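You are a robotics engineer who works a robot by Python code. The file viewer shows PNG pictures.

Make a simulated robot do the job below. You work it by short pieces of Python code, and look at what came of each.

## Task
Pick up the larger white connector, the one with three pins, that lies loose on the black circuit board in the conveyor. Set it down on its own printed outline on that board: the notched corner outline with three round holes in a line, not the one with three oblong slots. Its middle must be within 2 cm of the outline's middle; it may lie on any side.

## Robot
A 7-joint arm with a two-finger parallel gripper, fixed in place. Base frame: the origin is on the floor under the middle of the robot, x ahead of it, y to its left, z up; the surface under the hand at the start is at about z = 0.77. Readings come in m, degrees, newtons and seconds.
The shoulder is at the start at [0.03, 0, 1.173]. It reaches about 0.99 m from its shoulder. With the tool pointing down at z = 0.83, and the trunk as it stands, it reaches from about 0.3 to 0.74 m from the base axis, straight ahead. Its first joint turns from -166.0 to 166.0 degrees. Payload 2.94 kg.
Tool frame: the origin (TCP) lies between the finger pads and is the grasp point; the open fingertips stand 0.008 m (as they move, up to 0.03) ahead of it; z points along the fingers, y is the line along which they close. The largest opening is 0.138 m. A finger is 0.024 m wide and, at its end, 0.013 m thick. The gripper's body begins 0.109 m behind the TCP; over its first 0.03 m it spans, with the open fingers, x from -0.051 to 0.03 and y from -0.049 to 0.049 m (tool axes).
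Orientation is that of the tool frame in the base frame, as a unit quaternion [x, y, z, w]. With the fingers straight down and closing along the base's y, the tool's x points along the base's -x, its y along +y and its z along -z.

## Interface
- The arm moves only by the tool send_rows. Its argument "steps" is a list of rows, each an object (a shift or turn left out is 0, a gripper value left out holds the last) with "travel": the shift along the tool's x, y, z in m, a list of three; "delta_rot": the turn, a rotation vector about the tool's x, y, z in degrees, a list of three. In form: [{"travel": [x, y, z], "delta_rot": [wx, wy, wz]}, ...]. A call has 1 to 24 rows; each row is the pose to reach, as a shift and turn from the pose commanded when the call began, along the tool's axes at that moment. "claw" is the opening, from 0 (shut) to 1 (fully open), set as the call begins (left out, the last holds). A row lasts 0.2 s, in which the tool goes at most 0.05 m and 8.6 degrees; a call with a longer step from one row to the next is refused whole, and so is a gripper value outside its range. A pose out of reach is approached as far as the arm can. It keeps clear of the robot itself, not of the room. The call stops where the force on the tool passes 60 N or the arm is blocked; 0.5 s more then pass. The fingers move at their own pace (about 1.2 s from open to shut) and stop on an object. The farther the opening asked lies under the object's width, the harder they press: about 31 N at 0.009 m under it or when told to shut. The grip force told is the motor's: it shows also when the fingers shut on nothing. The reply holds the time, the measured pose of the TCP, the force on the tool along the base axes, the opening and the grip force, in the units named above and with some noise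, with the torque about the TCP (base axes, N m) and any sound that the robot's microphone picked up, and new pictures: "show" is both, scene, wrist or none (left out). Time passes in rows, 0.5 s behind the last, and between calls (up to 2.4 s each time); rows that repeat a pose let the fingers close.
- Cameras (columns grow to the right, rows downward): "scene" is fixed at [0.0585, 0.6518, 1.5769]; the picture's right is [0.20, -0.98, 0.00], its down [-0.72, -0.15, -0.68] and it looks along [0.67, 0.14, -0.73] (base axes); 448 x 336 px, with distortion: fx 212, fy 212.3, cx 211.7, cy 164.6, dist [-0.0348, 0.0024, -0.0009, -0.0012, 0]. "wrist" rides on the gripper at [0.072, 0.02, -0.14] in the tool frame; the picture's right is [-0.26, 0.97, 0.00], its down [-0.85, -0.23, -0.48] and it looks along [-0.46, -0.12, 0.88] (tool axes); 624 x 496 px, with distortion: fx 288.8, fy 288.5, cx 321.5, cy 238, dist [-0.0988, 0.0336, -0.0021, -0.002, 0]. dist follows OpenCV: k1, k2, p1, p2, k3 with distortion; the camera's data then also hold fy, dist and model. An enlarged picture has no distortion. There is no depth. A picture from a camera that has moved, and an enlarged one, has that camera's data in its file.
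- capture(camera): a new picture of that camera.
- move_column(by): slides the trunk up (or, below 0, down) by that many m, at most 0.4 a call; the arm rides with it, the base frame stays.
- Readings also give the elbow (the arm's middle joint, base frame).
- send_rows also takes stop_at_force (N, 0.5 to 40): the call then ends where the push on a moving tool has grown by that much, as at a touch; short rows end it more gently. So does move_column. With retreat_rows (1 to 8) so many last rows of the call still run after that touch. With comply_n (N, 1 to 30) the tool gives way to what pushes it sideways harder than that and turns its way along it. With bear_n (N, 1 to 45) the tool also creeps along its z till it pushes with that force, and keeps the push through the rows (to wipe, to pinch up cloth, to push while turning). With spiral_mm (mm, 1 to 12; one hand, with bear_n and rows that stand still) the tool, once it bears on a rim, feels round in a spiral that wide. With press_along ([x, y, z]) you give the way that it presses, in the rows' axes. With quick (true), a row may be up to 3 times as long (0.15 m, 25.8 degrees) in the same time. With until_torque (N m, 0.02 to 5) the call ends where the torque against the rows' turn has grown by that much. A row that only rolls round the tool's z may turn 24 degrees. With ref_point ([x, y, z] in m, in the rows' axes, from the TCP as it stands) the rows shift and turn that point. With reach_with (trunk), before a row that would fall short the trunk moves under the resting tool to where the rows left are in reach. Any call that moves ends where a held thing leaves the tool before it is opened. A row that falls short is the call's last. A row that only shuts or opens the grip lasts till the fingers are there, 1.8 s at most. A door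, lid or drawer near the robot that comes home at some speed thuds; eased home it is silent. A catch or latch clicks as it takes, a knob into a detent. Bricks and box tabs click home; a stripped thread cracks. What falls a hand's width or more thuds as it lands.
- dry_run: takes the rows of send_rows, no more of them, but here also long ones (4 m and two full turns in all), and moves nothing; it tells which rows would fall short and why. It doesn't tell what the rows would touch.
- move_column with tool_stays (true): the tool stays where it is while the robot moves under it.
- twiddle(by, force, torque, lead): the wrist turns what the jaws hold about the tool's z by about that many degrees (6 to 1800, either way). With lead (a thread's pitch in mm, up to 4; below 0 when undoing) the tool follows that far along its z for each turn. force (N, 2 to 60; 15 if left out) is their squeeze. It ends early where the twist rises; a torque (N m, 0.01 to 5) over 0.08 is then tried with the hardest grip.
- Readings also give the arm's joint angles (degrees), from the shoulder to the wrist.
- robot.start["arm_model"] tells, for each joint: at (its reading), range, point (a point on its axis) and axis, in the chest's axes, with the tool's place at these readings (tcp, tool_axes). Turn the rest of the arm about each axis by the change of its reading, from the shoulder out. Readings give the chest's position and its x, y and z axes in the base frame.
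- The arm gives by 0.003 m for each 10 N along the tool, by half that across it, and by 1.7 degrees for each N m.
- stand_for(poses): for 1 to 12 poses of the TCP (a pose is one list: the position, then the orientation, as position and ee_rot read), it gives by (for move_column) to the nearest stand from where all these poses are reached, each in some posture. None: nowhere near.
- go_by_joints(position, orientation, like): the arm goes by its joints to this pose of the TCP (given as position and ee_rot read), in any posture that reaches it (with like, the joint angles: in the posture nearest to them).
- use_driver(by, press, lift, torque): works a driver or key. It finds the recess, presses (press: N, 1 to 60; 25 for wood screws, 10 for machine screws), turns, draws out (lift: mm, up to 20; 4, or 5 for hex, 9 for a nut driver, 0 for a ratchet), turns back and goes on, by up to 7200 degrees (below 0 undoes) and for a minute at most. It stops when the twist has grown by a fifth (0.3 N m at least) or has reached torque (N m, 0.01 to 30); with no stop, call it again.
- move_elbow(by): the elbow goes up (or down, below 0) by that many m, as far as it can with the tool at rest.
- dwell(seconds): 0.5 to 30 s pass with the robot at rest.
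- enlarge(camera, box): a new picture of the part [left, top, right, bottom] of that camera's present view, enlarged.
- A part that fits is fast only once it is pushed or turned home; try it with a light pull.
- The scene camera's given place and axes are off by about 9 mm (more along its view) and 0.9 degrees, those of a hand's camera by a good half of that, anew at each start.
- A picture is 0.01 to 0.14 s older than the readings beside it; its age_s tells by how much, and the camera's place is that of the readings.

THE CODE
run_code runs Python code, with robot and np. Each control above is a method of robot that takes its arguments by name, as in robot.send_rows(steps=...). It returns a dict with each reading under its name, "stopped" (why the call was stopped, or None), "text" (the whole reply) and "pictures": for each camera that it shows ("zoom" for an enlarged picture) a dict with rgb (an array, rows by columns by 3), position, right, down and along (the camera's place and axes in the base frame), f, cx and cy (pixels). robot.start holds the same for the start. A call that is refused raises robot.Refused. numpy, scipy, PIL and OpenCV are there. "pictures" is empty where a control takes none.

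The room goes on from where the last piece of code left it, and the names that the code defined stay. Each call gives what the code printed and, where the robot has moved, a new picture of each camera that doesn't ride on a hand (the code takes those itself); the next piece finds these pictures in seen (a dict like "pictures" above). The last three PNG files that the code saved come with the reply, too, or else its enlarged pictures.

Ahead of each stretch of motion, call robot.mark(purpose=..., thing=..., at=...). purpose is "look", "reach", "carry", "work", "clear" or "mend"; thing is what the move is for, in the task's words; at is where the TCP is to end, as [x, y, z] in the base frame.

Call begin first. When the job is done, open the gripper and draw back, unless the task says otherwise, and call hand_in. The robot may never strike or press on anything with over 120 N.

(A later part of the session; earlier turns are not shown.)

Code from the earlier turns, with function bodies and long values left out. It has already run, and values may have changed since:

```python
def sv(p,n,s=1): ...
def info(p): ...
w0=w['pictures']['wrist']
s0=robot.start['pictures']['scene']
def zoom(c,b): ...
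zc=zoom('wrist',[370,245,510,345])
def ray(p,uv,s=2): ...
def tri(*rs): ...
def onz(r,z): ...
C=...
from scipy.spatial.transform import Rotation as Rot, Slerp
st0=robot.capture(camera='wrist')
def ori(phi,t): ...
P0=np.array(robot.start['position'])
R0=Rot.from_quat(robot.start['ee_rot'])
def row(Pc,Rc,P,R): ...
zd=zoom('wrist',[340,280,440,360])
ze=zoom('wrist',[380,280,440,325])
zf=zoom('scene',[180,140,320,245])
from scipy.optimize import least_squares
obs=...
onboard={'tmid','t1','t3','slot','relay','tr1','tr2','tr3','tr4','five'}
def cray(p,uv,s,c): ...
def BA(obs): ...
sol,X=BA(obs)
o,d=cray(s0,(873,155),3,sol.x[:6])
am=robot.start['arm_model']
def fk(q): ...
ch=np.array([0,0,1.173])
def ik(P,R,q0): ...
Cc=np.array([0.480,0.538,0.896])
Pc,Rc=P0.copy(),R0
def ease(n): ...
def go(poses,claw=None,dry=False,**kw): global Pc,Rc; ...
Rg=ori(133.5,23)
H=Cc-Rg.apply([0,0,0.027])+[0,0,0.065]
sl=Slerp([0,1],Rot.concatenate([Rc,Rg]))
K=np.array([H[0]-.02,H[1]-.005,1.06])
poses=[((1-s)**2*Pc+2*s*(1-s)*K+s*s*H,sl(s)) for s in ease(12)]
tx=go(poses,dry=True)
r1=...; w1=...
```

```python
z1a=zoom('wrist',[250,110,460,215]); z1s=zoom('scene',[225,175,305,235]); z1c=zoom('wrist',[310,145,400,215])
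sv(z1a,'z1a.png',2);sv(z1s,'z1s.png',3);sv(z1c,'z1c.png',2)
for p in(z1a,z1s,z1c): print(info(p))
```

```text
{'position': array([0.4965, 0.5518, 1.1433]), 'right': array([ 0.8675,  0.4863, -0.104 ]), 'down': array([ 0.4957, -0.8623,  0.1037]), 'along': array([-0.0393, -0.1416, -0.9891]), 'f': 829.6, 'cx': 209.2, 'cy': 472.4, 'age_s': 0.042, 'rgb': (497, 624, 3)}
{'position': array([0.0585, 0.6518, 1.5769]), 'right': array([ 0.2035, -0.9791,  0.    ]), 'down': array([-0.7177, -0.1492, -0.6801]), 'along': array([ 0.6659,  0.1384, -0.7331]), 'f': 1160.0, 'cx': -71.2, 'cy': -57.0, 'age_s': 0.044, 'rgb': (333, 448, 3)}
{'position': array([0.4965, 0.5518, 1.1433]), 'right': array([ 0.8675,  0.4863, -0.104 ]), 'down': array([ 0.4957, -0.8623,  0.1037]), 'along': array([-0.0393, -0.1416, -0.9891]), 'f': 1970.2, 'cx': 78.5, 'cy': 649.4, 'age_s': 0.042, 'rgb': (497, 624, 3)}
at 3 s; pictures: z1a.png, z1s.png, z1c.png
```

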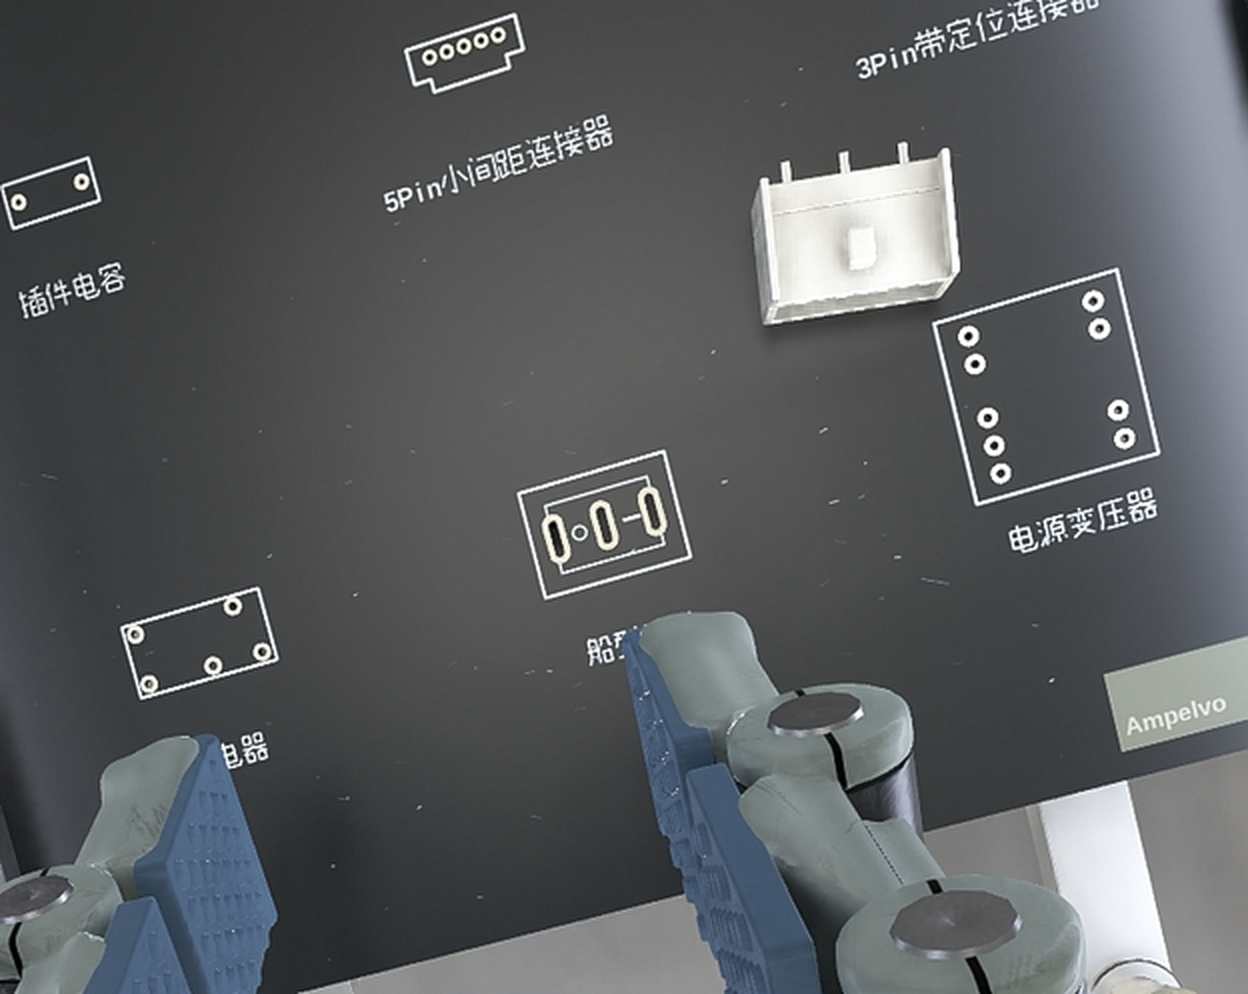

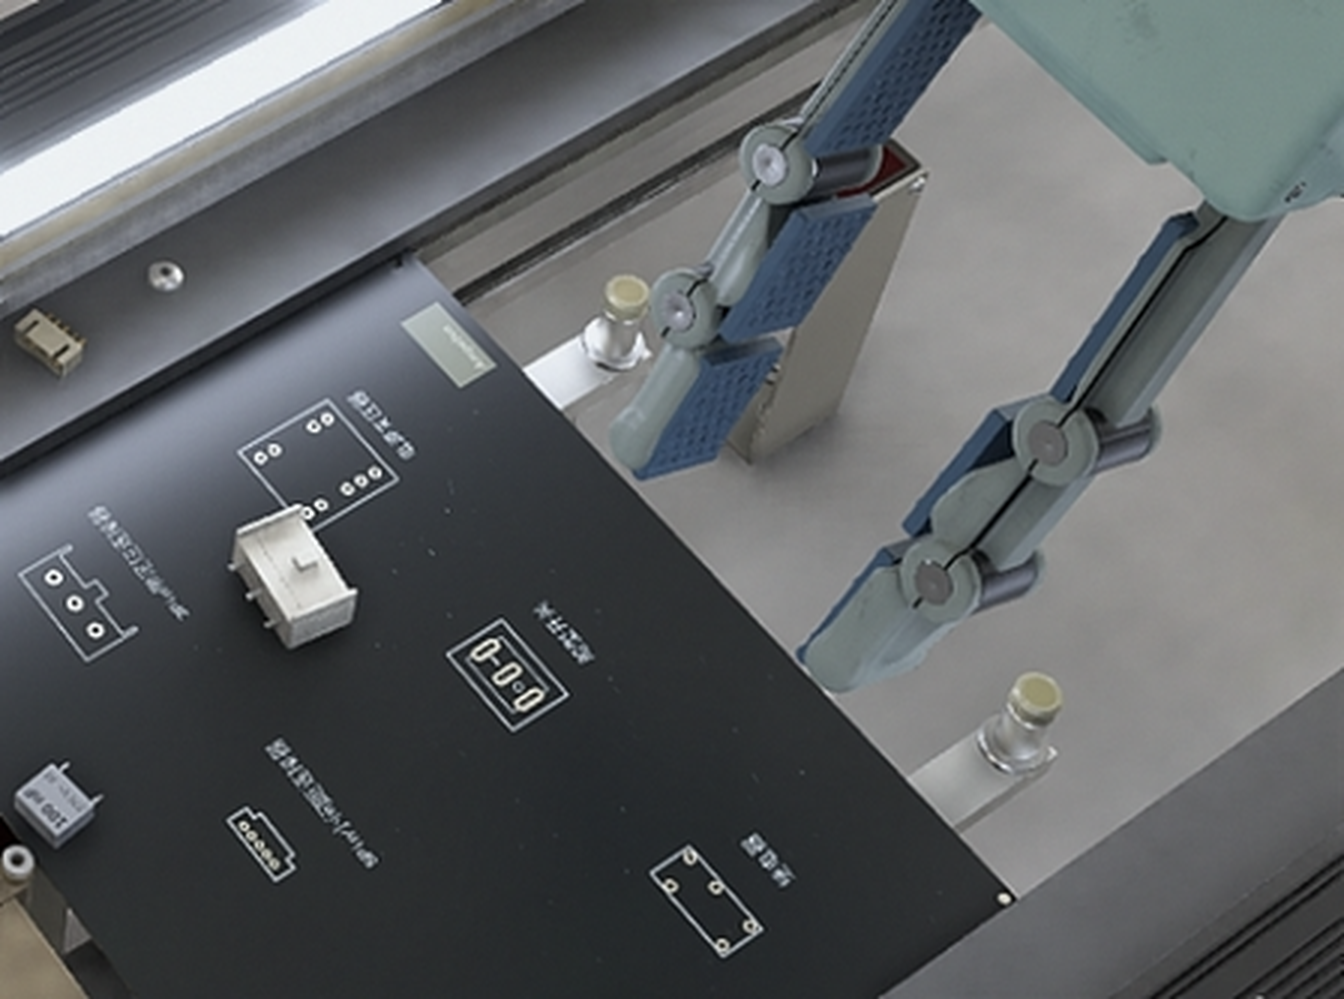

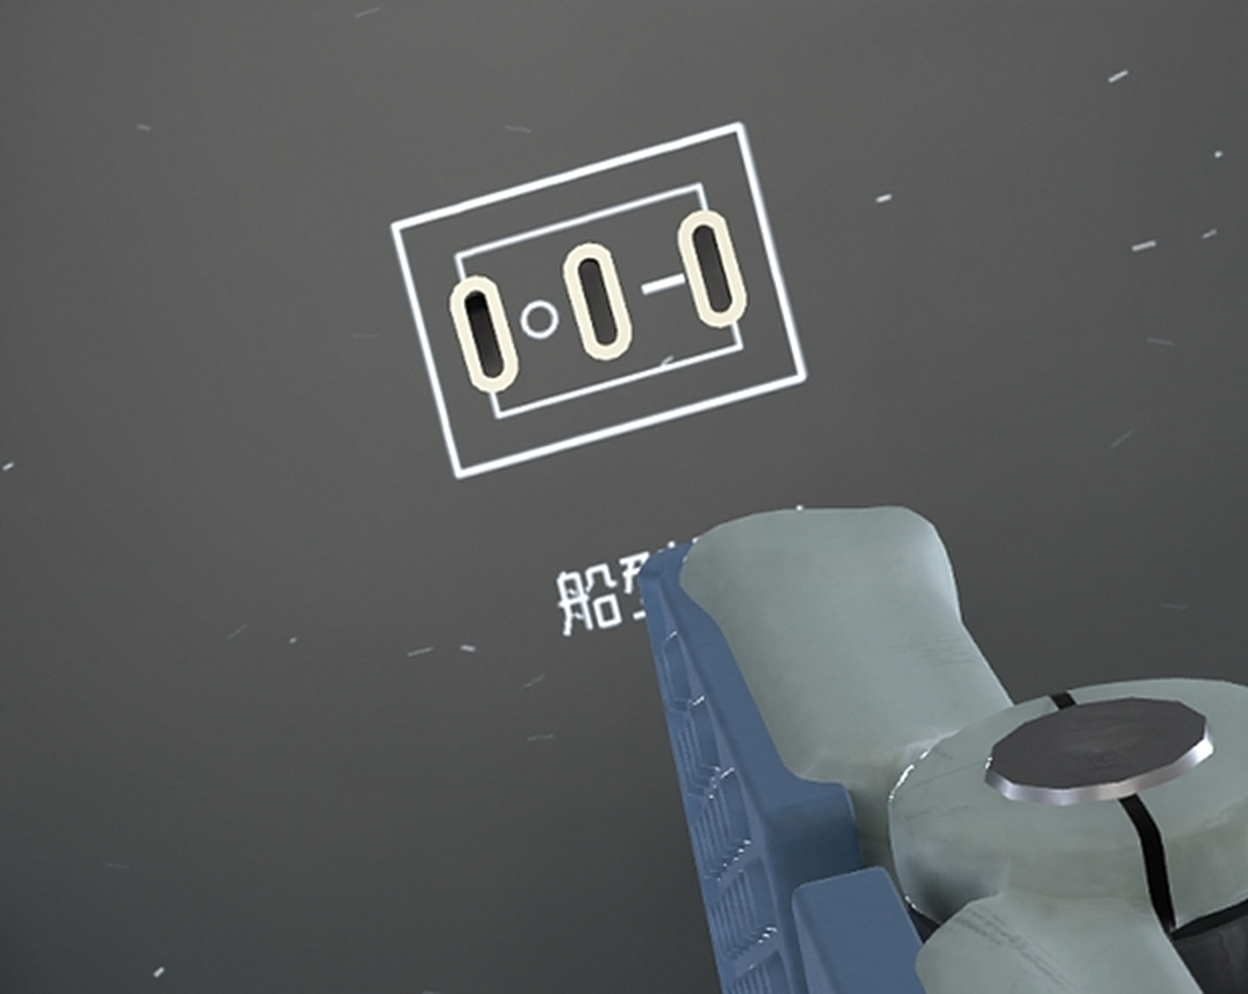

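```python
z2a=zoom('wrist',[250,110,460,215]); z2b=zoom('wrist',[335,20,475,140]); z2s=zoom('scene',[218,196,260,228]); z2f=zoom('scene',[255,190,295,220])
print(np.abs(z2a['rgb'].astype(float)-z1a['rgb'])[60:170,370:490].mean())
sv(z2b,'z2b.png',2);sv(z2s,'z2s.png',3);sv(z2f,'z2f.png',3)
for p in(z2a,z2b): print(info(p))
```

```text
1.2036363636363636
{'position': array([0.4965, 0.5518, 1.1433]), 'right': array([ 0.8675,  0.4863, -0.104 ]), 'down': array([ 0.4957, -0.8623,  0.1037]), 'along': array([-0.0393, -0.1416, -0.9891]), 'f': 829.6, 'cx': 209.2, 'cy': 472.4, 'age_s': 0.042, 'rgb': (497, 624, 3)}
{'position': array([0.4965, 0.5518, 1.1433]), 'right': array([ 0.8675,  0.4863, -0.104 ]), 'down': array([ 0.4957, -0.8623,  0.1037]), 'along': array([-0.0393, -0.1416, -0.9891]), 'f': 1076.0, 'cx': -19.9, 'cy': 865.4, 'age_s': 0.042, 'rgb': (497, 624, 3)}
at 3 s; pictures: z2b.png, z2s.png, z2f.png
```

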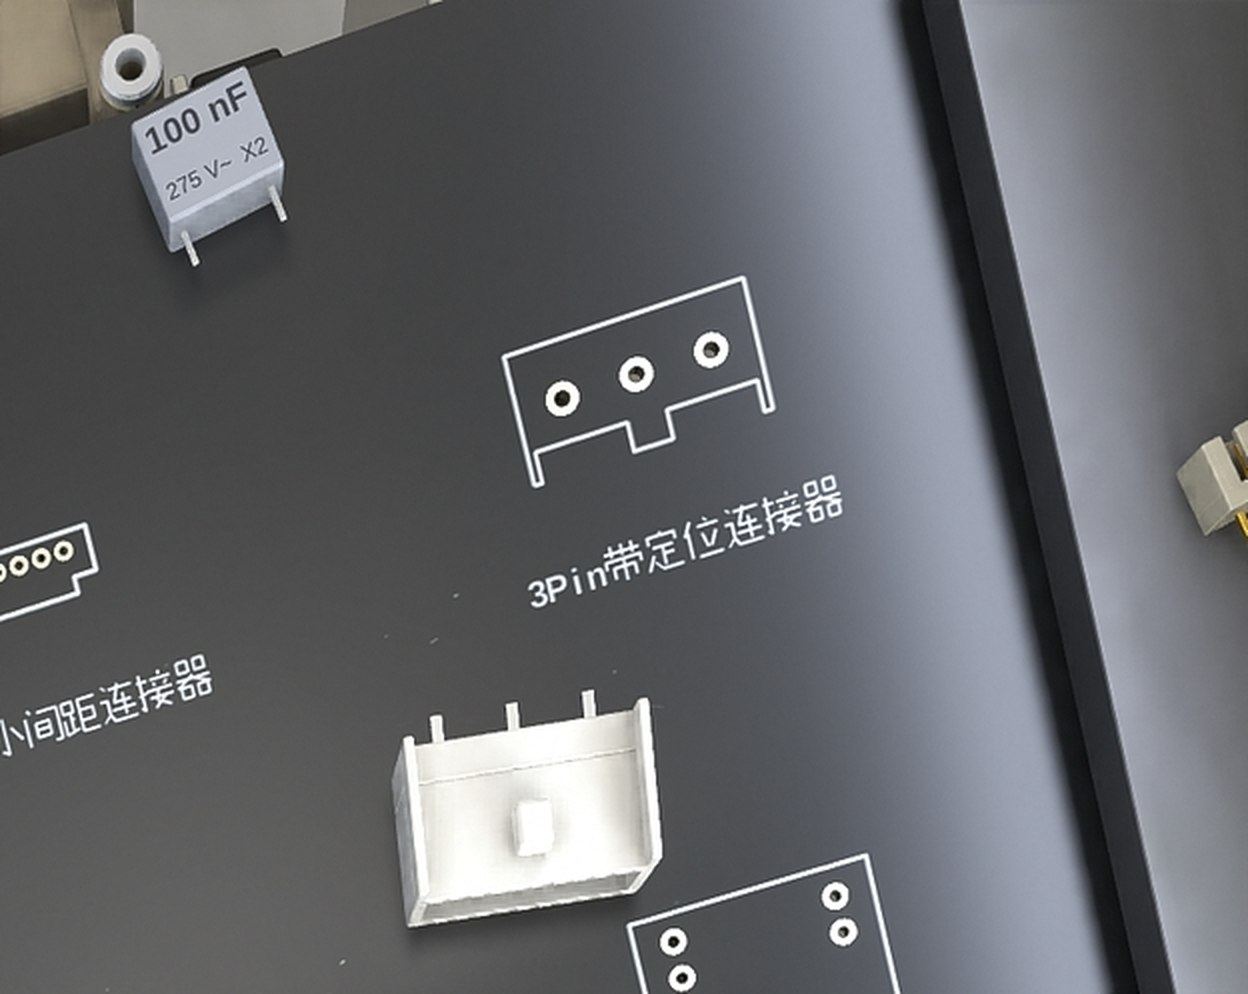

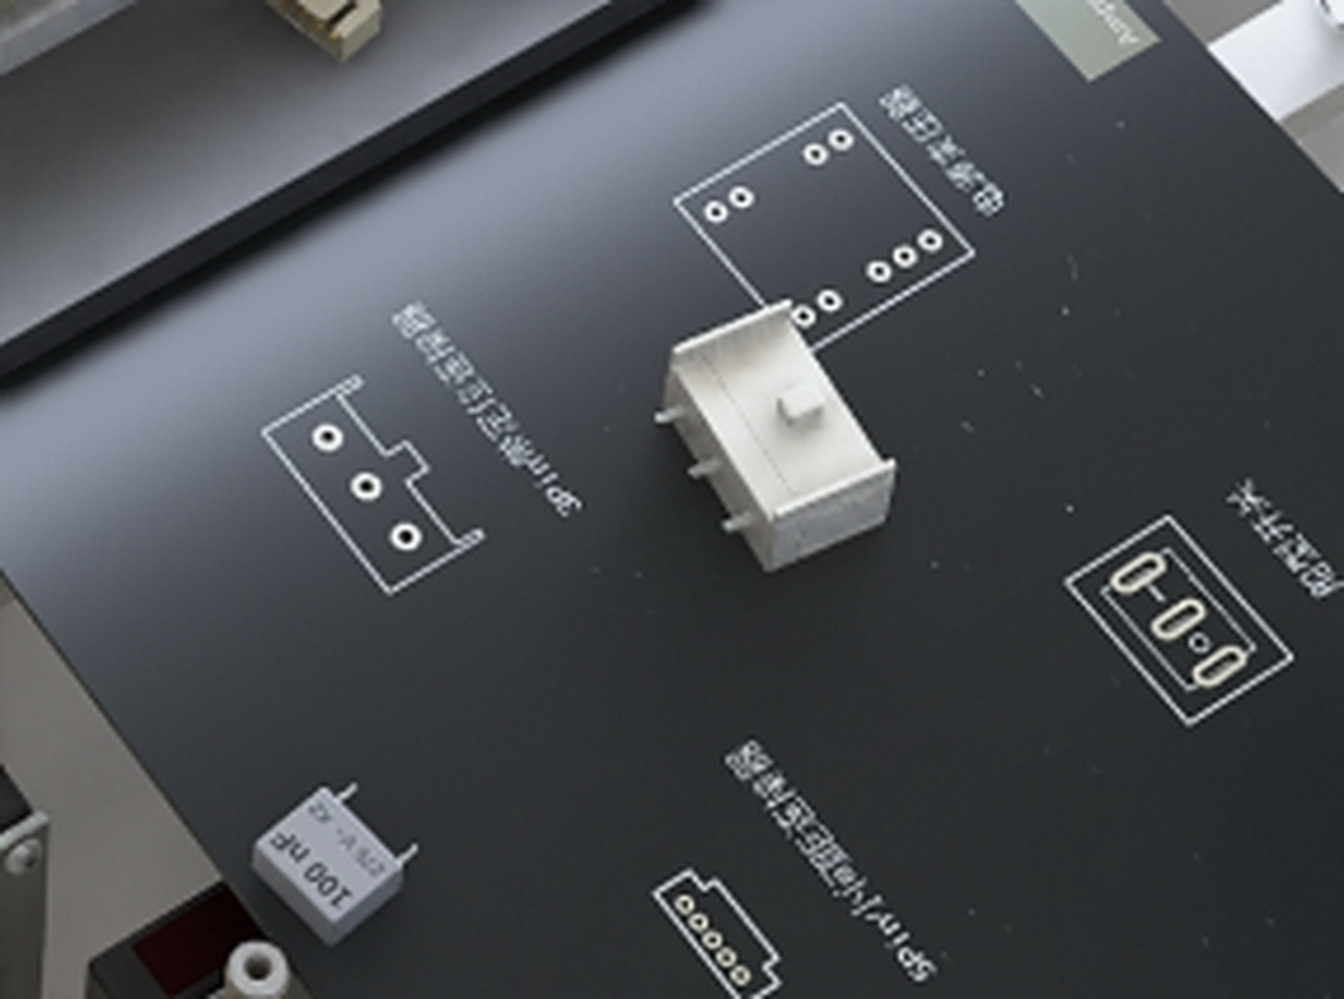

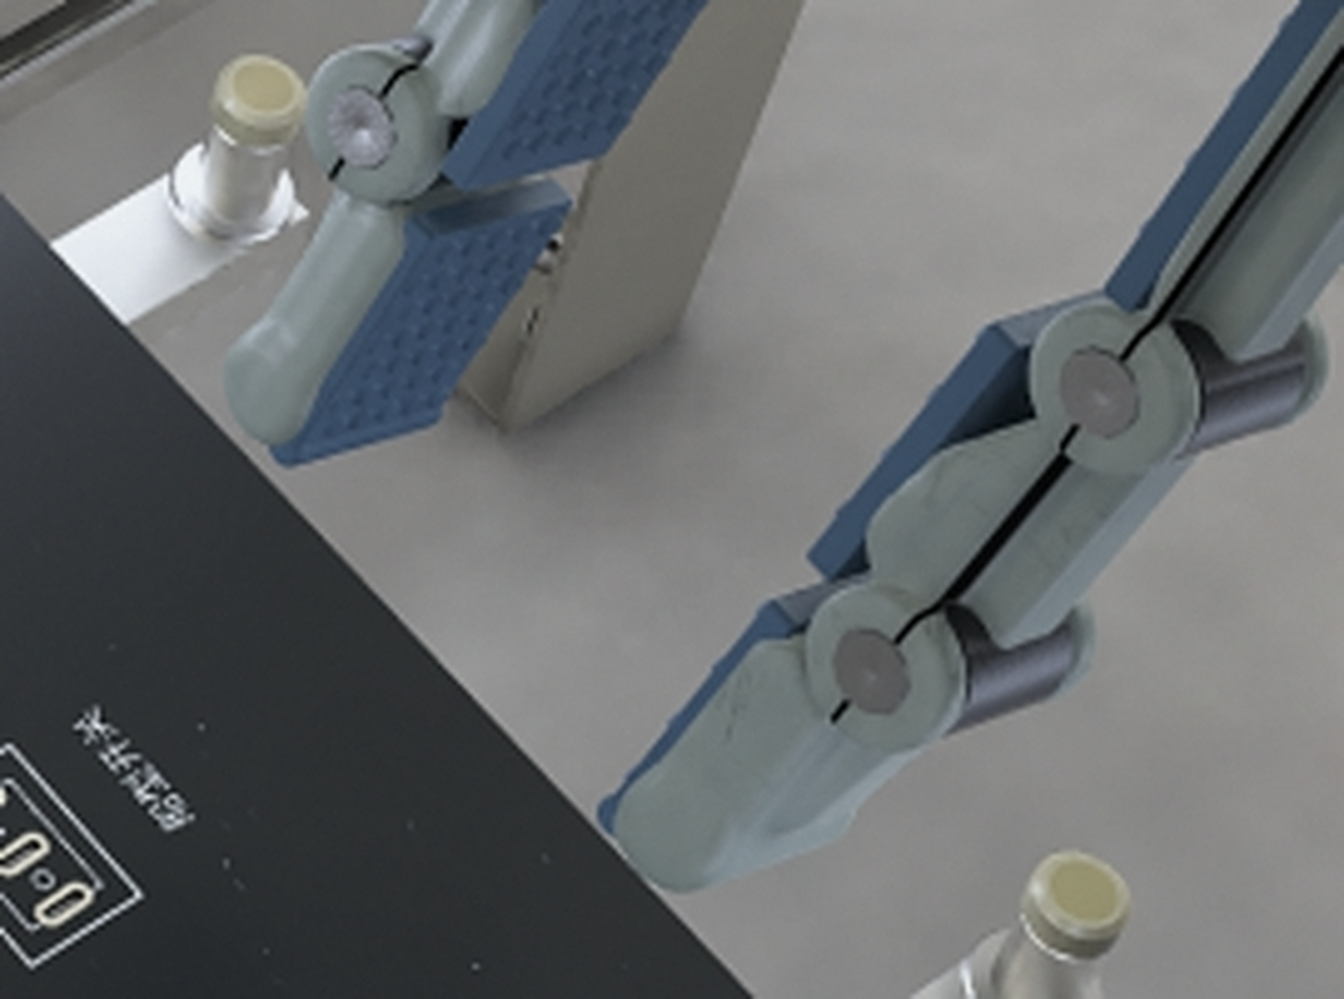

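```python
obs2=obs+[(k,'w',z2b,uv,2,8e-4) for k,uv in {'tmid':(636,374),'t1':(711,350),'t3':(562,398),'tr3':(628,925),'tr4':(867,856),
 'nA':(657,858),'nB':(421,902),'nC':(643,700),'nD':(409,738),'np1':(587,691),'np2':(512,704),'np3':(435,717),'nbump':(536,824),'capR':(245,69),'capL':(134,122)}.items()]
obs2+=[(k,'w',z1a,uv,2,8e-4) for k,uv in {'slot':(604,525),'relay':(262,652),'tr1':(1159,453),'tr2':(977,504),'five':(464,46),'fR':(627,637),'fL':(216,737),'fL2':(277,917)}.items()]
obs2+=[(k,'w',w1,uv,2,4e-3) for k,uv in {'screwF':(999,239),'pinF':(902,503),'pinN':(619,579)}.items()]
obs2+=[(k,'s',z2s,uv,3,4e-4) for k,uv in {'nA':(790,302),'nB':(893,461),'nC':(674,349),'nD':(775,513),'np1':(657,419),'np2':(691,472),'np3':(726,526),'nbump':(802,402),'capR':(256,840),'capL':(333,916)}.items()]
obs2+=[(k,'s',z2f,uv,3,8e-4) for k,uv in {'fR':(287,465),'fL':(600,808)}.items()]
obs2=[o for o in obs2 if o[0]!='fL2']
sol,X=BA(obs2)
# tool pose from the camera's nominal mount
Mt=np.c_[R0.inv().apply(w0['right']),R0.inv().apply(w0['down']),R0.inv().apply(w0['along'])]; ct=R0.inv().apply(w0['position']-P0); print(ct,Mt)
def toolpose(p):
    R=Rot.from_matrix(np.c_[p['right'],p['down'],p['along']]@Mt.T); return p['position']-R.apply([0.072,0.02,-0.14]),R
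Pt,Rt=toolpose(z1a); print('tool',Pt,Pc,(Rt*Rc.inv()).as_rotvec(degrees=True))
for k in('fR','fL'): print(k,Rt.inv().apply(X[k]-Pt),Rc.inv().apply(X[k]-Pc))
def intool(r,y):
    o,d=r; o=Rc.inv().apply(o-Pc); d=Rc.inv().apply(d); return o+d*(y-o[1])/d[1]
yl=Rc.inv().apply(X['fL']-Pc)[1]; yr=Rc.inv().apply(X['fR']-Pc)[1]
print('fL2',intool(cray(z1a,(277,917),2,sol.x[6:12]),yl),'fR2',intool(cray(z2f,(440,422),3,sol.x[:6]),yr),intool(cray(z2f,(570,203),3,sol.x[:6]),yr),intool(cray(z2f,(428,238),3,sol.x[:6]),yr))
Cc=np.mean([X[k] for k in('nA','nB','nC','nD')],0); ax=(X['nA']-X['nB']+X['nC']-X['nD'])/2; a2=(X['nC']-X['nA']+X['nD']-X['nB'])/2
print(Cc,np.linalg.norm(ax),np.degrees(np.arctan2(ax[1],ax[0])),np.linalg.norm(a2),np.degrees(np.arctan2(a2[1],a2[0])))
zb_=sol.x[12]
oc=[onz(cray(z2b,uv,2,sol.x[6:12]),zb_) for uv in((503,357),(744,278),(774,409),(533,487))]; Tc=np.mean(oc,0); print('outline',Tc,oc)
```

```text
cost 14.631859832631816 n 72 scene [ 0.0006 -0.0073  0.006 ] [ 0.5859 -0.4728 -0.1323] wrist [ 0.0022  0.0012 -0.0004] [-0.2016  0.2625 -0.2819] zb 0.8930780386597842 0.0031211768475797015
bump [0.4866 0.5398 0.9031] [0.0015 0.0021 0.0033]
cA [0.4971 0.5447 0.9062] [0.0015 0.0021 0.0033]
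cB [0.4797 0.5279 0.9068] [0.0015 0.0021 0.0033]
cC [0.4863 0.5562 0.9061] [0.0015 0.0022 0.0033]
cD [0.4692 0.5392 0.9056] [0.0014 0.0021 0.0033]
cDbot [0.4687 0.5387 0.894 ] [0.0015 0.0021 0.0033]
capL [0.4224 0.6744 0.8992] [0.0015 0.0026 0.0031]
capR [0.4301 0.6844 0.8986] [0.0016 0.0027 0.0031]
fL [0.4611 0.5342 0.9579] [0.0012 0.0021 0.0032]
fR [0.4958 0.5663 0.9574] [0.0013 0.0022 0.0032]
five [0.432  0.6323 0.8931] [0.0014 0.0025 0.0031]
foot [0.6387 0.51   0.7648] [0.0041 0.0024 0.0051]
nA [0.5087 0.6335 0.9058] [0.0015 0.0025 0.0032]
nB [0.4898 0.6187 0.9051] [0.0014 0.0024 0.0032]
nC [0.4993 0.6462 0.906 ] [0.0015 0.0025 0.0031]
nD [0.4801 0.6321 0.9055] [0.0015 0.0024 0.0031]
nbump [0.496  0.6308 0.9051] [0.0015 0.0024 0.0032]
np1 [0.4937 0.647  0.8992] [0.0015 0.0025 0.0032]
np2 [0.4874 0.6422 0.8992] [0.0015 0.0025 0.0031]
np3 [0.481  0.6373 0.8993] [0.0015 0.0025 0.0031]
p1 [0.4807 0.5558 0.8992] [0.0015 0.0022 0.0033]
p2 [0.475  0.5501 0.8994] [0.0015 0.0021 0.0033]
p3 [0.4692 0.5444 0.8994] [0.0015 0.0021 0.0033]
pinF [0.5944 0.5621 0.8911] [0.002  0.0023 0.0034]
pinN [0.504  0.4691 0.8911] [0.0014 0.0019 0.0034]
relay [0.4478 0.5427 0.8931] [0.0011 0.0021 0.0031]
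sN1 [0.2658 0.6361 0.8987] [0.0019 0.0031 0.0053]
sN2 [0.2439 0.6582 0.8976] [0.0018 0.0033 0.0051]
screwF [0.5677 0.6717 0.9025] [0.002  0.0027 0.0034]
slot [0.4834 0.5837 0.8931] [0.0013 0.0023 0.0031]
t1 [0.4869 0.685  0.8931] [0.0016 0.0027 0.0031]
t3 [0.4755 0.6739 0.8931] [0.0016 0.0026 0.0031]
tmid [0.4812 0.6794 0.8931] [0.0016 0.0027 0.0031]
tr1 [0.5471 0.6299 0.8931] [0.0016 0.0025 0.0031]
tr2 [0.5287 0.6118 0.8931] [0.0015 0.0024 0.0031]
tr3 [0.5102 0.6303 0.8931] [0.0015 0.0024 0.0031]
tr4 [0.5287 0.6484 0.8931] [0.0016 0.0025 0.0031]
[ 0.0703  0.0195 -0.1399] [[-0.2638 -0.8496 -0.4568]
 [ 0.9646 -0.2313 -0.1269]
 [ 0.0021 -0.474   0.8805]]
tool [0.49   0.5298 0.9863] [0.4873 0.5303 0.9859] [ 0.0634 -0.0315 -0.1488]
fR [0.0094 0.0292 0.0355] [0.0075 0.0309 0.0341]
fL [ 0.0101 -0.018   0.035 ] [ 0.0082 -0.0163  0.0338]
fL2 [-0.0151 -0.0163  0.0329] fR2 [-0.0187  0.0309  0.0349] [-0.0144  0.0309  0.0006] [ 0.0098  0.0309 -0.0002]
[0.4945 0.6326 0.9056] 0.02392597983701427 37.12630023516806 0.016150888574144835 126.3052926109319
outline [0.4818 0.6788 0.8931] [array([0.4678, 0.6746, 0.8931]), array([0.4862, 0.6927, 0.8931]), array([0.4959, 0.6829, 0.8931]), array([0.4775, 0.6647, 0.8931])]
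at 3 s; pictures: none, as the robot has not moved
```

```python
Mt=Rot.from_matrix(np.array([[-0.26,-0.85,-0.46],[0.97,-0.23,-0.12],[0,-0.48,0.88]])).as_matrix(); print(Mt)
ct=np.array([0.072,0.02,-0.14])
def camdir(p,uv,s): o,d=ray(p,uv,s); return np.c_[p['right'],p['down'],p['along']].T@d
fing=[(camdir(z1a,(627,637),2),(0.012,0.0229,0.029)),(camdir(z1a,(216,737),2),(0.012,-0.0229,0.029)),(camdir(z1a,(277,917),2),(-0.012,-0.0229,0.029)),
(camdir(w0,(886,356),2),(0.012,0.069,0.008)),(camdir(w0,(889,432),2),(-0.012,0.069,0.008)),(camdir(w0,(421,467),2),(0.012,-0.069,0.008)),(camdir(w0,(449,524),2),(-0.012,-0.069,0.008))]
for d,F in fing:
    dt=Mt@d; print(F, ct+dt*(F[2]-ct[2])/dt[2])
def BA2(obs,fing,show=()):
    names=sorted({o[0] for o in obs}); X0=np.array([tri(*[ray(o[2],o[3],o[4]) for o in obs if o[0]==n])[0] for n in names])
    keys=[]
    def pk(o):
        if o[1]=='s': return -1
        for i,k in enumerate(keys):
            if np.linalg.norm(k-o[2]['position'])<.002: return i
        keys.append(o[2]['position']); return len(keys)-1
    pre=[(names.index(o[0]),o[1],*ray(o[2],o[3],o[4]),np.c_[o[2]['right'],o[2]['down'],o[2]['along']],o[5],pk(o)) for o in obs]
    nk=len(keys); b=13+6*nk
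    def f(x):
        c={'s':x[:6],'w':x[6:12]}; Rm={k:Rot.from_rotvec(v[3:]).as_matrix() for k,v in c.items()}; X=x[b:].reshape(-1,3); r=[]
        E=x[13:b].reshape(-1,6); ER=Rot.from_rotvec(E[:,3:]).as_matrix()
        for i,cam,o,d,M,sg,k in pre:
            w=X[i]-o
            if k>=0: w=ER[k].T@(w-E[k,:3])
            v=Rm[cam].T@(M.T@w-c[cam][:3]); dd=M.T@d
            r+=list((v[:2]/v[2]-dd[:2]/dd[2])/sg)
        for dd,F in fing:
            v=Rm['w'].T@(Mt.T@(np.array(F)-ct)-c['w'][:3]); r+=list((v[:2]/v[2]-dd[:2]/dd[2])/6e-3)
        r+=list(x[:3]/[.005,.005,.008])+list(x[3:6]/np.radians(.6))+list(x[6:9]/[.003,.003,.0045])+list(x[9:12]/np.radians(.35))
        r+=list(E[:,:3].ravel()/.001)+list(E[:,3:].ravel()/np.radians(.12))
        r+=[(X[i,2]-x[12])/1e-4 for i,n in enumerate(names) if n in onboard]
        return np.array(r)
    s=least_squares(f,np.r_[np.zeros(12),.895,np.zeros(6*nk),X0.ravel()],x_scale=1e-3)
    sd=np.sqrt(np.diag(np.linalg.inv(s.jac.T@s.jac)))
    print('cost',s.cost,'n',len(s.fun)-len(s.x),'scene',s.x[:3],np.degrees(s.x[3:6]),'wrist',s.x[6:9],np.degrees(s.x[9:12]),'zb',s.x[12],sd[12]); print(s.x[13:b].reshape(-1,6))
    X={n:s.x[b+3*i:b+3+3*i] for i,n in enumerate(names)}
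    for n in show: print(n,X[n])
    return s,X
sol,X=BA2(obs2,fing,('nA','nB','nC','nD','np2','tmid','fL','fR'))
for k in('fR','fL'): print(k,Rt.inv().apply(X[k]-Pt),Rc.inv().apply(X[k]-Pc))
def ori2(phi,t): return ori(phi,t)*Rot.from_euler('z',180,degrees=True)
Cc=np.mean([X[k] for k in('nA','nB','nC','nD')],0); zb_=sol.x[12]; q1=np.array(r1['joint angles'])
for t in (17,18,19,20,21,22,23):
    Rg=ori2(36.8,t); Rp=ori2(44.5,t)
    G=np.r_[Cc[:2],zb_+.005]-Rg.apply([0,0,0.03]); T=np.r_[X['tmid'][:2],zb_+.005]-Rp.apply([0,0,0.03])
    q,e=ik(G,Rg,q1); q2,e2=ik(T,Rp,q); print(t,q.round(),round(e,2),q2.round(),round(e2,2),go([(G+[0,0,.03],Rg),(G,Rg),(G+[0,0,.025],Rg),(T+[0,0,.025],Rp),(T,Rp)],dry=True)[:120])
```

```text
[[-0.2591 -0.8487 -0.4611]
 [ 0.9659 -0.2286 -0.122 ]
 [-0.0019 -0.477   0.8789]]
(0.012, 0.0229, 0.029) [0.0133 0.0273 0.029 ]
(0.012, -0.0229, 0.029) [ 0.0139 -0.0181  0.029 ]
(-0.012, -0.0229, 0.029) [-0.0089 -0.0182  0.029 ]
(0.012, 0.069, 0.008) [0.0128 0.0716 0.008 ]
(-0.012, 0.069, 0.008) [-0.01    0.0709  0.008 ]
(0.012, -0.069, 0.008) [ 0.0142 -0.0625  0.008 ]
(-0.012, -0.069, 0.008) [-0.0062 -0.0628  0.008 ]
cost 19.585791374752727 n 86 scene [ 0.0043 -0.0063  0.0041] [ 0.4925 -0.4085 -0.3293] wrist [-0.0039  0.0026 -0.0033] [-0.245   0.1864 -0.4631] zb 0.8982881371643702 0.0018033324616907377
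[[-0.0004  0.0008 -0.0001  0.001   0.0001  0.0013]
 [ 0.0001 -0.0007 -0.0001 -0.0008 -0.     -0.0005]]
nA [0.5038 0.628  0.911 ]
nB [0.485  0.6133 0.9102]
nC [0.4944 0.6406 0.911 ]
nD [0.4754 0.6265 0.9106]
np2 [0.4826 0.6366 0.9043]
tmid [0.4763 0.6735 0.8983]
fL [0.4569 0.5294 0.9629]
fR [0.4911 0.5614 0.9622]
fR [0.011  0.0225 0.0308] [0.009  0.0242 0.0295]
fL [ 0.0115 -0.0244  0.0303] [ 0.0097 -0.0227  0.029 ]
17 [-52.  95. -29. -16.  23.  83.  23.] 0.0 [-60.  84. -28.  11.  25.  69.  11.] 4.04 would fall short: row 1, 4, 5 (row 1: the arm is stretched; short by 0.068 m and 65.0 degrees; no clear posture reaches 
18 [-51.  97. -31. -19.  24.  83.  24.] 0.0 [-61.  84. -29.  11.  25.  68.  12.] 1.77 would fall short: row 4, 5 (row 4: the arm is stretched; short by 0.006 m and 1.0 degrees; no clear posture reaches the 
19 [-51.  98. -32. -22.  24.  84.  25.] 0.0 [-59.  87. -30.   5.  26.  71.  13.] 0.01 every row is in reach
20 [-50.  99. -33. -24.  24.  84.  26.] 0.0 [-57.  90. -31.  -4.  26.  73.  15.] 0.0 every row is in reach
21 [-49. 100. -34. -27.  25.  84.  27.] 0.0 [-56.  93. -33.  -9.  27.  75.  17.] 0.0 every row is in reach
22 [-48. 101. -35. -29.  25.  84.  28.] 0.0 [-55.  94. -34. -13.  27.  75.  18.] 0.0 every row is in reach
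23 [-48. 102. -36. -31.  25.  83.  28.] 0.0 [-54.  96. -35. -16.  27.  76.  19.] 0.0 every row is in reach
at 3 s; pictures: scene
```

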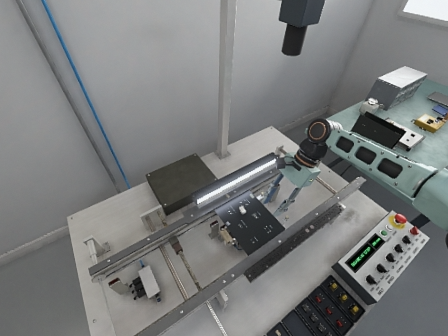

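```python
phi=36.8; tg=19
u=np.array([np.cos(np.radians(phi)),np.sin(np.radians(phi)),0]); v=np.array([-u[1],u[0],0])
Rg=ori2(phi,tg)
tip=np.r_[Cc[:2],zb_+0.001+0.012*np.sin(np.radians(tg))]+v*0.0018-u*0.0005
G=tip-Rg.apply([0,0,0.03]); H=G-Rg.apply([0,0,0.026])
sl=Slerp([0,1],Rot.concatenate([Rc,Rg])); K=(Pc+H)/2+[-0.008,0,0.015]
def ease2(n,a=3):
    w=np.minimum(1,np.minimum(np.arange(n)+.7,n-np.arange(n)-.5)/a); return np.minimum(1,np.cumsum(w)/w.sum())
poses=[((1-s)**2*Pc+2*s*(1-s)*K+s*s*H,sl(s)) for s in ease2(14)]
tx=go(poses,dry=True); print(H,tx)
if 'every row' in tx:
    robot.mark(purpose='reach',thing='larger white connector with three pins',at=H.tolist())
    r2=go(poses,claw=0.27)
```

```text
[0.4736 0.6173 0.9561] every row is in reach
clock: 6.6
position: [0.474, 0.6175, 0.9561]
ee_rot: [-0.309, 0.937, 0.051, 0.154]
ft_force: [0.4, -0.3, 0.0]
wrist_torque: [0.0, 0.0, -0.02]
grip_width: 0.0372
grasp_force: 0.1
joint angles: [-62.8, 64.4, -16.3, 46.6, 10.0, 52.5, 16.4]
elbow: [0.1915, 0.2978, 1.2979]
joints allow a turn about the tool's z of: [170.0, -210.0]
trunk travel left (down, up): [-0.394, 0.06]
chest position: [0.0018, -0.0001, 1.1735]
chest axes: [[1.0, 0.0, -0.0003], [0.0, 1.0, 0.0], [0.0003, 0.0, 1.0]]
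at 7 s; pictures: scene
```

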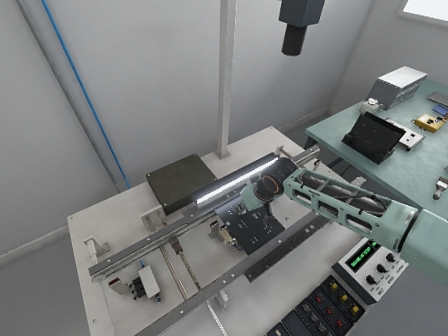

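```python
w3=robot.capture(camera='wrist')['pictures']['wrist']; z3=zoom('wrist',[265,130,415,250]); z3s=zoom('scene',[218,190,266,226])
sv(w3,'w3.png',2);sv(z3,'z3.png',2);sv(z3s,'z3s.png',3); print(info(z3)); print(toolpose(z3)[0],Pc)
```

```text
{'position': array([0.3728, 0.5652, 1.0648]), 'right': array([-0.376 ,  0.9227,  0.0847]), 'down': array([0.6606, 0.2028, 0.7229]), 'along': array([ 0.6498,  0.3278, -0.6858]), 'f': 1168.2, 'cx': 233.9, 'cy': 447.0, 'age_s': 0.033, 'rgb': (497, 624, 3)}
[0.4755 0.6161 0.9551] [0.4736 0.6173 0.9561]
at 7 s; pictures: w3.png, z3.png, z3s.png
```

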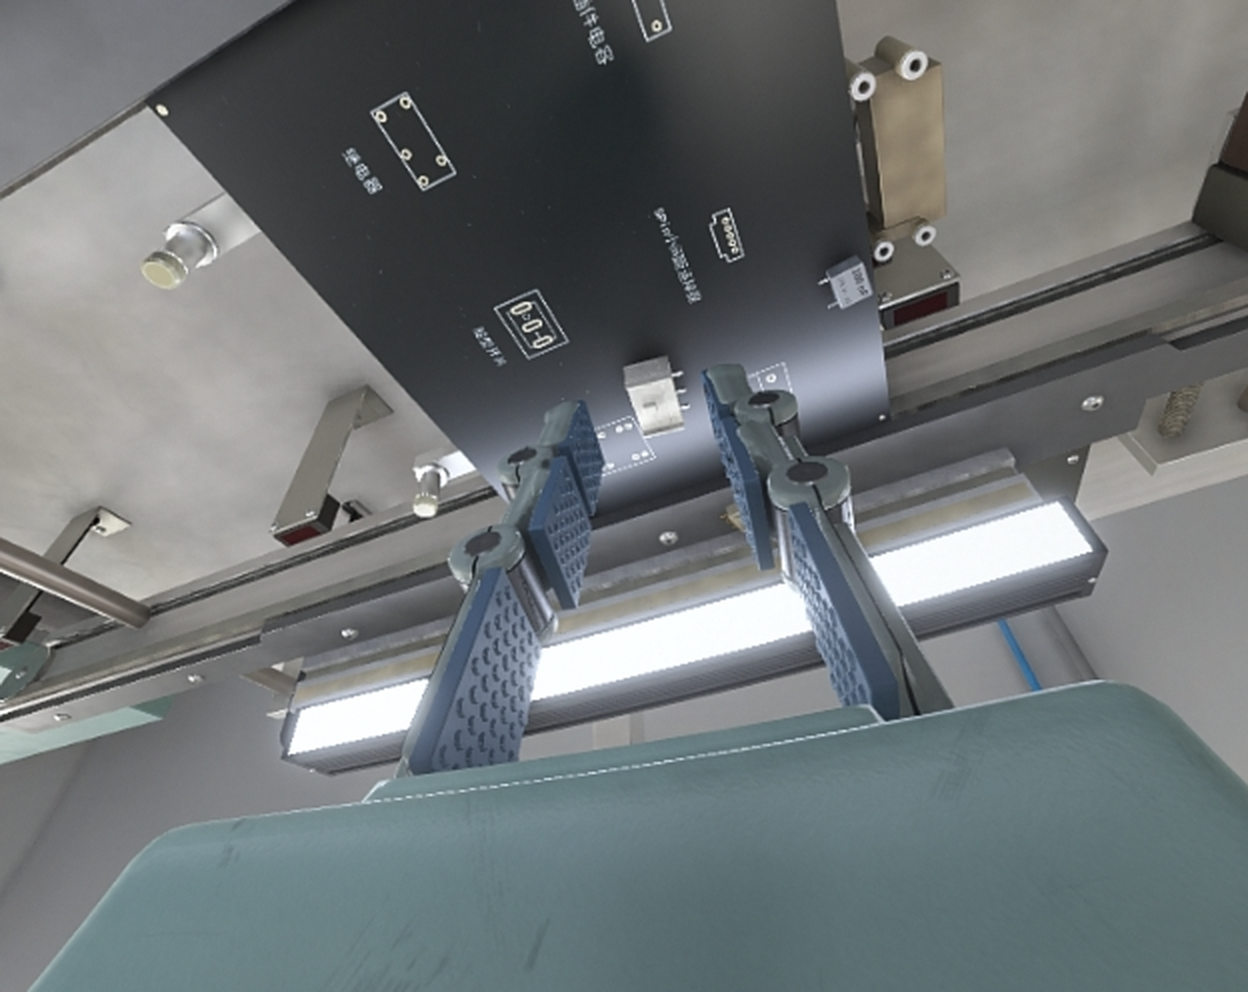

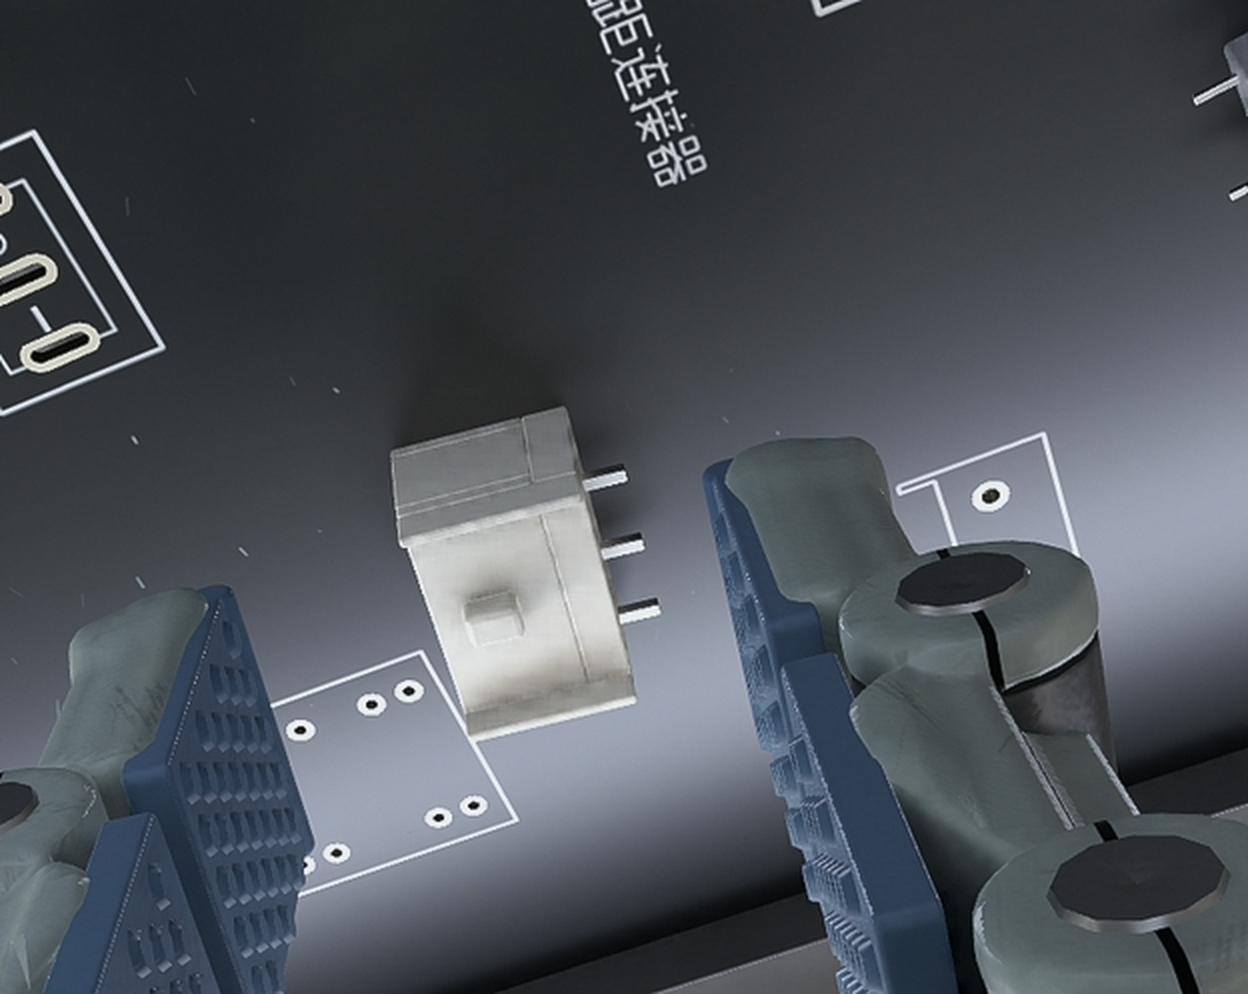

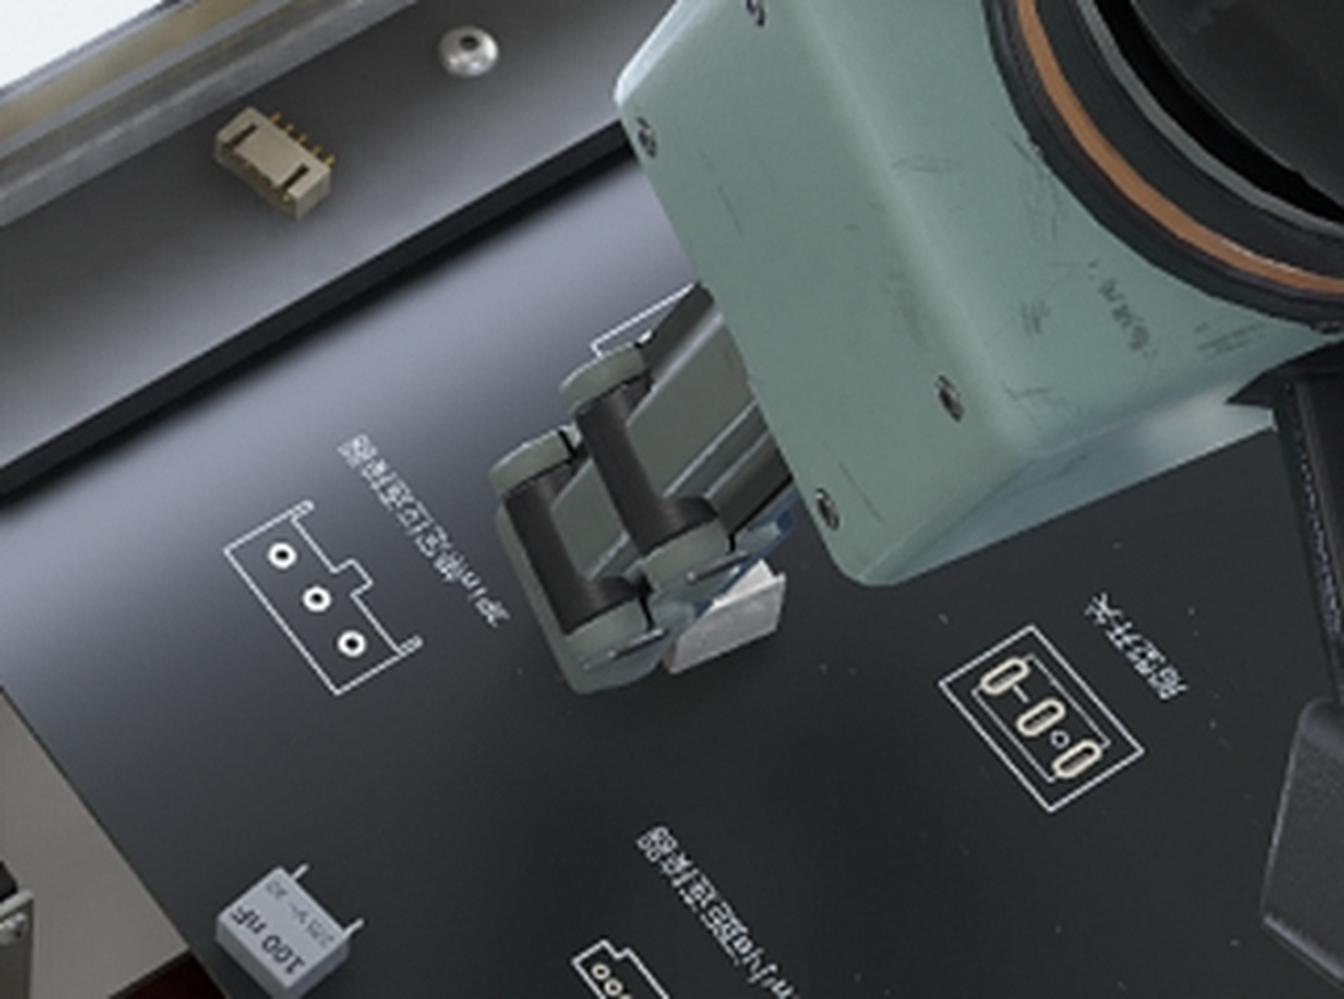

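```python
obs3=obs2+[(k,'w',z3,uv,2,1e-3) for k,uv in {'t3':(990,496),'tr3':(422,652),'tr4':(516,820),'nA':(471,738),'nB':(402,543),'nC':(635,702),'nD':(584,498),'np1':(660,607),'np2':(643,543),'np3':(627,474),'nbump':(497,627)}.items()]
obs3+=[(k,'w',w3,uv,2,2.5e-3) for k,uv in {'slot':(532,325),'relay':(423,181),'five':(731,236),'pinN':(160,274),'pinF':(425,511),'screwF':(668,539)}.items()]
fing3=fing+[(camdir(z3,(704,468),2),(0.012,0.0186,0.0295)),(camdir(z3,(230,586),2),(0.012,-0.0186,0.0295)),(camdir(z3,(315,845),2),(-0.012,-0.0186,0.0295))]
P3,R3=toolpose(z3)
for ff in ([],fing3):
    sol,X=BA2(obs3,ff,('nA','nB','nC','nD','np2','tmid'))
    E=sol.x[13+12:13+18]
    def tot(p): return R3.inv().apply(Rot.from_rotvec(E[3:]).inv().apply(p-z3['position']-E[:3])+z3['position']-P3)
    for k in('nA','nB','nC','nD','np1','np2','np3','tmid'): print(k,tot(X[k]),Pc+Rc.apply(tot(X[k])))
print((R3*Rc.inv()).as_rotvec(degrees=True))
```

```text
cost 22.83701810278024 n 106 scene [ 0.0012 -0.0056  0.0036] [ 0.4856 -0.5302 -0.1087] wrist [-0.0016 -0.0011 -0.0004] [-0.2651  0.3799 -0.2885] zb 0.8928253590336748 0.0032979756973885903
[[-0.0006  0.001  -0.0001  0.0012  0.0009  0.0014]
 [-0.0001 -0.0004 -0.0002 -0.0013  0.     -0.0009]
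 [ 0.0005 -0.0005  0.0002 -0.0002 -0.0009  0.0005]]
nA [0.5048 0.6329 0.9056]
nB [0.4858 0.6182 0.9053]
nC [0.4953 0.6455 0.9061]
nD [0.4762 0.6314 0.9055]
np2 [0.4834 0.6416 0.8988]
tmid [0.4773 0.6788 0.8928]
nA [-0.0157 -0.0031  0.0578] [0.5023 0.635  0.9066]
nB [ 0.0072 -0.0036  0.0505] [0.4834 0.6202 0.9061]
nC [-0.0157  0.0126  0.0573] [0.4928 0.6475 0.9071]
nD [0.007  0.0127 0.0503] [0.4737 0.6333 0.9063]
np1 [-0.0096  0.0167  0.0629] [0.4872 0.6484 0.8998]
np2 [-0.0021  0.0165  0.0604] [0.481  0.6436 0.8997]
np3 [0.0055 0.0165 0.0577] [0.4745 0.6386 0.8998]
tmid [-0.0164  0.0501  0.0715] [0.4746 0.6807 0.8939]
cost 28.953069180045052 n 126 scene [ 0.004  -0.007   0.0022] [ 0.5269 -0.4551 -0.2421] wrist [-0.0044  0.0023 -0.0038] [-0.3054  0.3177 -0.4007] zb 0.898061718899226 0.0014662886478737493
[[-0.0003  0.001  -0.0003  0.0013  0.0009  0.001 ]
 [ 0.0005 -0.      0.     -0.0009 -0.0005 -0.0012]
 [-0.0004 -0.0009  0.0001 -0.0004 -0.0002  0.0007]]
nA [0.5045 0.6291 0.9108]
nB [0.4856 0.6144 0.9104]
nC [0.4951 0.6416 0.9112]
nD [0.476  0.6275 0.9106]
np2 [0.4832 0.6377 0.904 ]
tmid [0.477  0.6747 0.8981]
nA [-0.0159 -0.0064  0.0522] [0.5031 0.6314 0.9119]
nB [ 0.0068 -0.0069  0.045 ] [0.4843 0.6167 0.9114]
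nC [-0.0159  0.0093  0.0518] [0.4936 0.6439 0.9124]
nD [0.0067 0.0093 0.0448] [0.4746 0.6297 0.9116]
np1 [-0.0098  0.0133  0.0574] [0.488  0.6448 0.9051]
np2 [-0.0024  0.0132  0.0549] [0.4818 0.64   0.905 ]
np3 [0.0052 0.0131 0.0522] [0.4754 0.6351 0.9051]
tmid [-0.0166  0.0467  0.0659] [0.4754 0.677  0.8992]
[-0.2178  0.3178 -0.4007]
at 7 s; pictures: none, as the robot has not moved
```

```python
cm=lambda p: Pc0+Rc0.apply(tot(p))
Pc0,Rc0=Pc.copy(),Rc
Cb=np.mean([cm(X[k]) for k in('nA','nB','nC','nD')],0); Tm=cm(X['tmid']); zB=Tm[2]-0.0005
tip=np.r_[Cb[:2],zB+0.001+0.012*np.sin(np.radians(tg))]+v*0.0019-u*0.001
G=tip-Rg.apply([0,0,0.03]); print(G,Cb,Tm)
lat=Rg.apply([1,0,0])*((G-Pc)@Rg.apply([1,0,0]))+v*((G-Pc)@v); dn=G-Pc-lat
poses=[(Pc+lat*min(1,s*2.2)+dn*s,Rg) for s in (.14,.32,.5,.68,.82,.91,.965,1)]
robot.mark(purpose='reach',thing='larger white connector with three pins',at=G.tolist())
r3=go(poses,stop_at_force=4)
z4=zoom('wrist',[275,160,385,248]); z4s=zoom('scene',[222,196,258,223])
sv(z4,'z4.png',2);sv(z4s,'z4s.png',2)
```

```text
[0.4791 0.6255 0.932 ] [0.4889 0.6304 0.9118] [0.4754 0.677  0.8992]
clock: 8.7
position: [0.4778, 0.6259, 0.9332]
ee_rot: [-0.31, 0.937, 0.051, 0.154]
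ft_force: [0.4, -0.2, 0.1]
wrist_torque: [-0.02, -0.01, -0.01]
grip_width: 0.0372
grasp_force: 0.1
joint angles: [-62.1, 68.9, -16.0, 41.5, 10.0, 53.1, 17.2]
elbow: [0.1992, 0.3018, 1.2701]
joints allow a turn about the tool's z of: [170.0, -200.0]
trunk travel left (down, up): [-0.394, 0.06]
chest position: [0.0016, -0.0001, 1.1735]
chest axes: [[1.0, 0.0, 0.0], [0.0, 1.0, 0.0], [0.0, 0.0, 1.0]]
at 9 s; pictures: scene, z4.png, z4s.png
```

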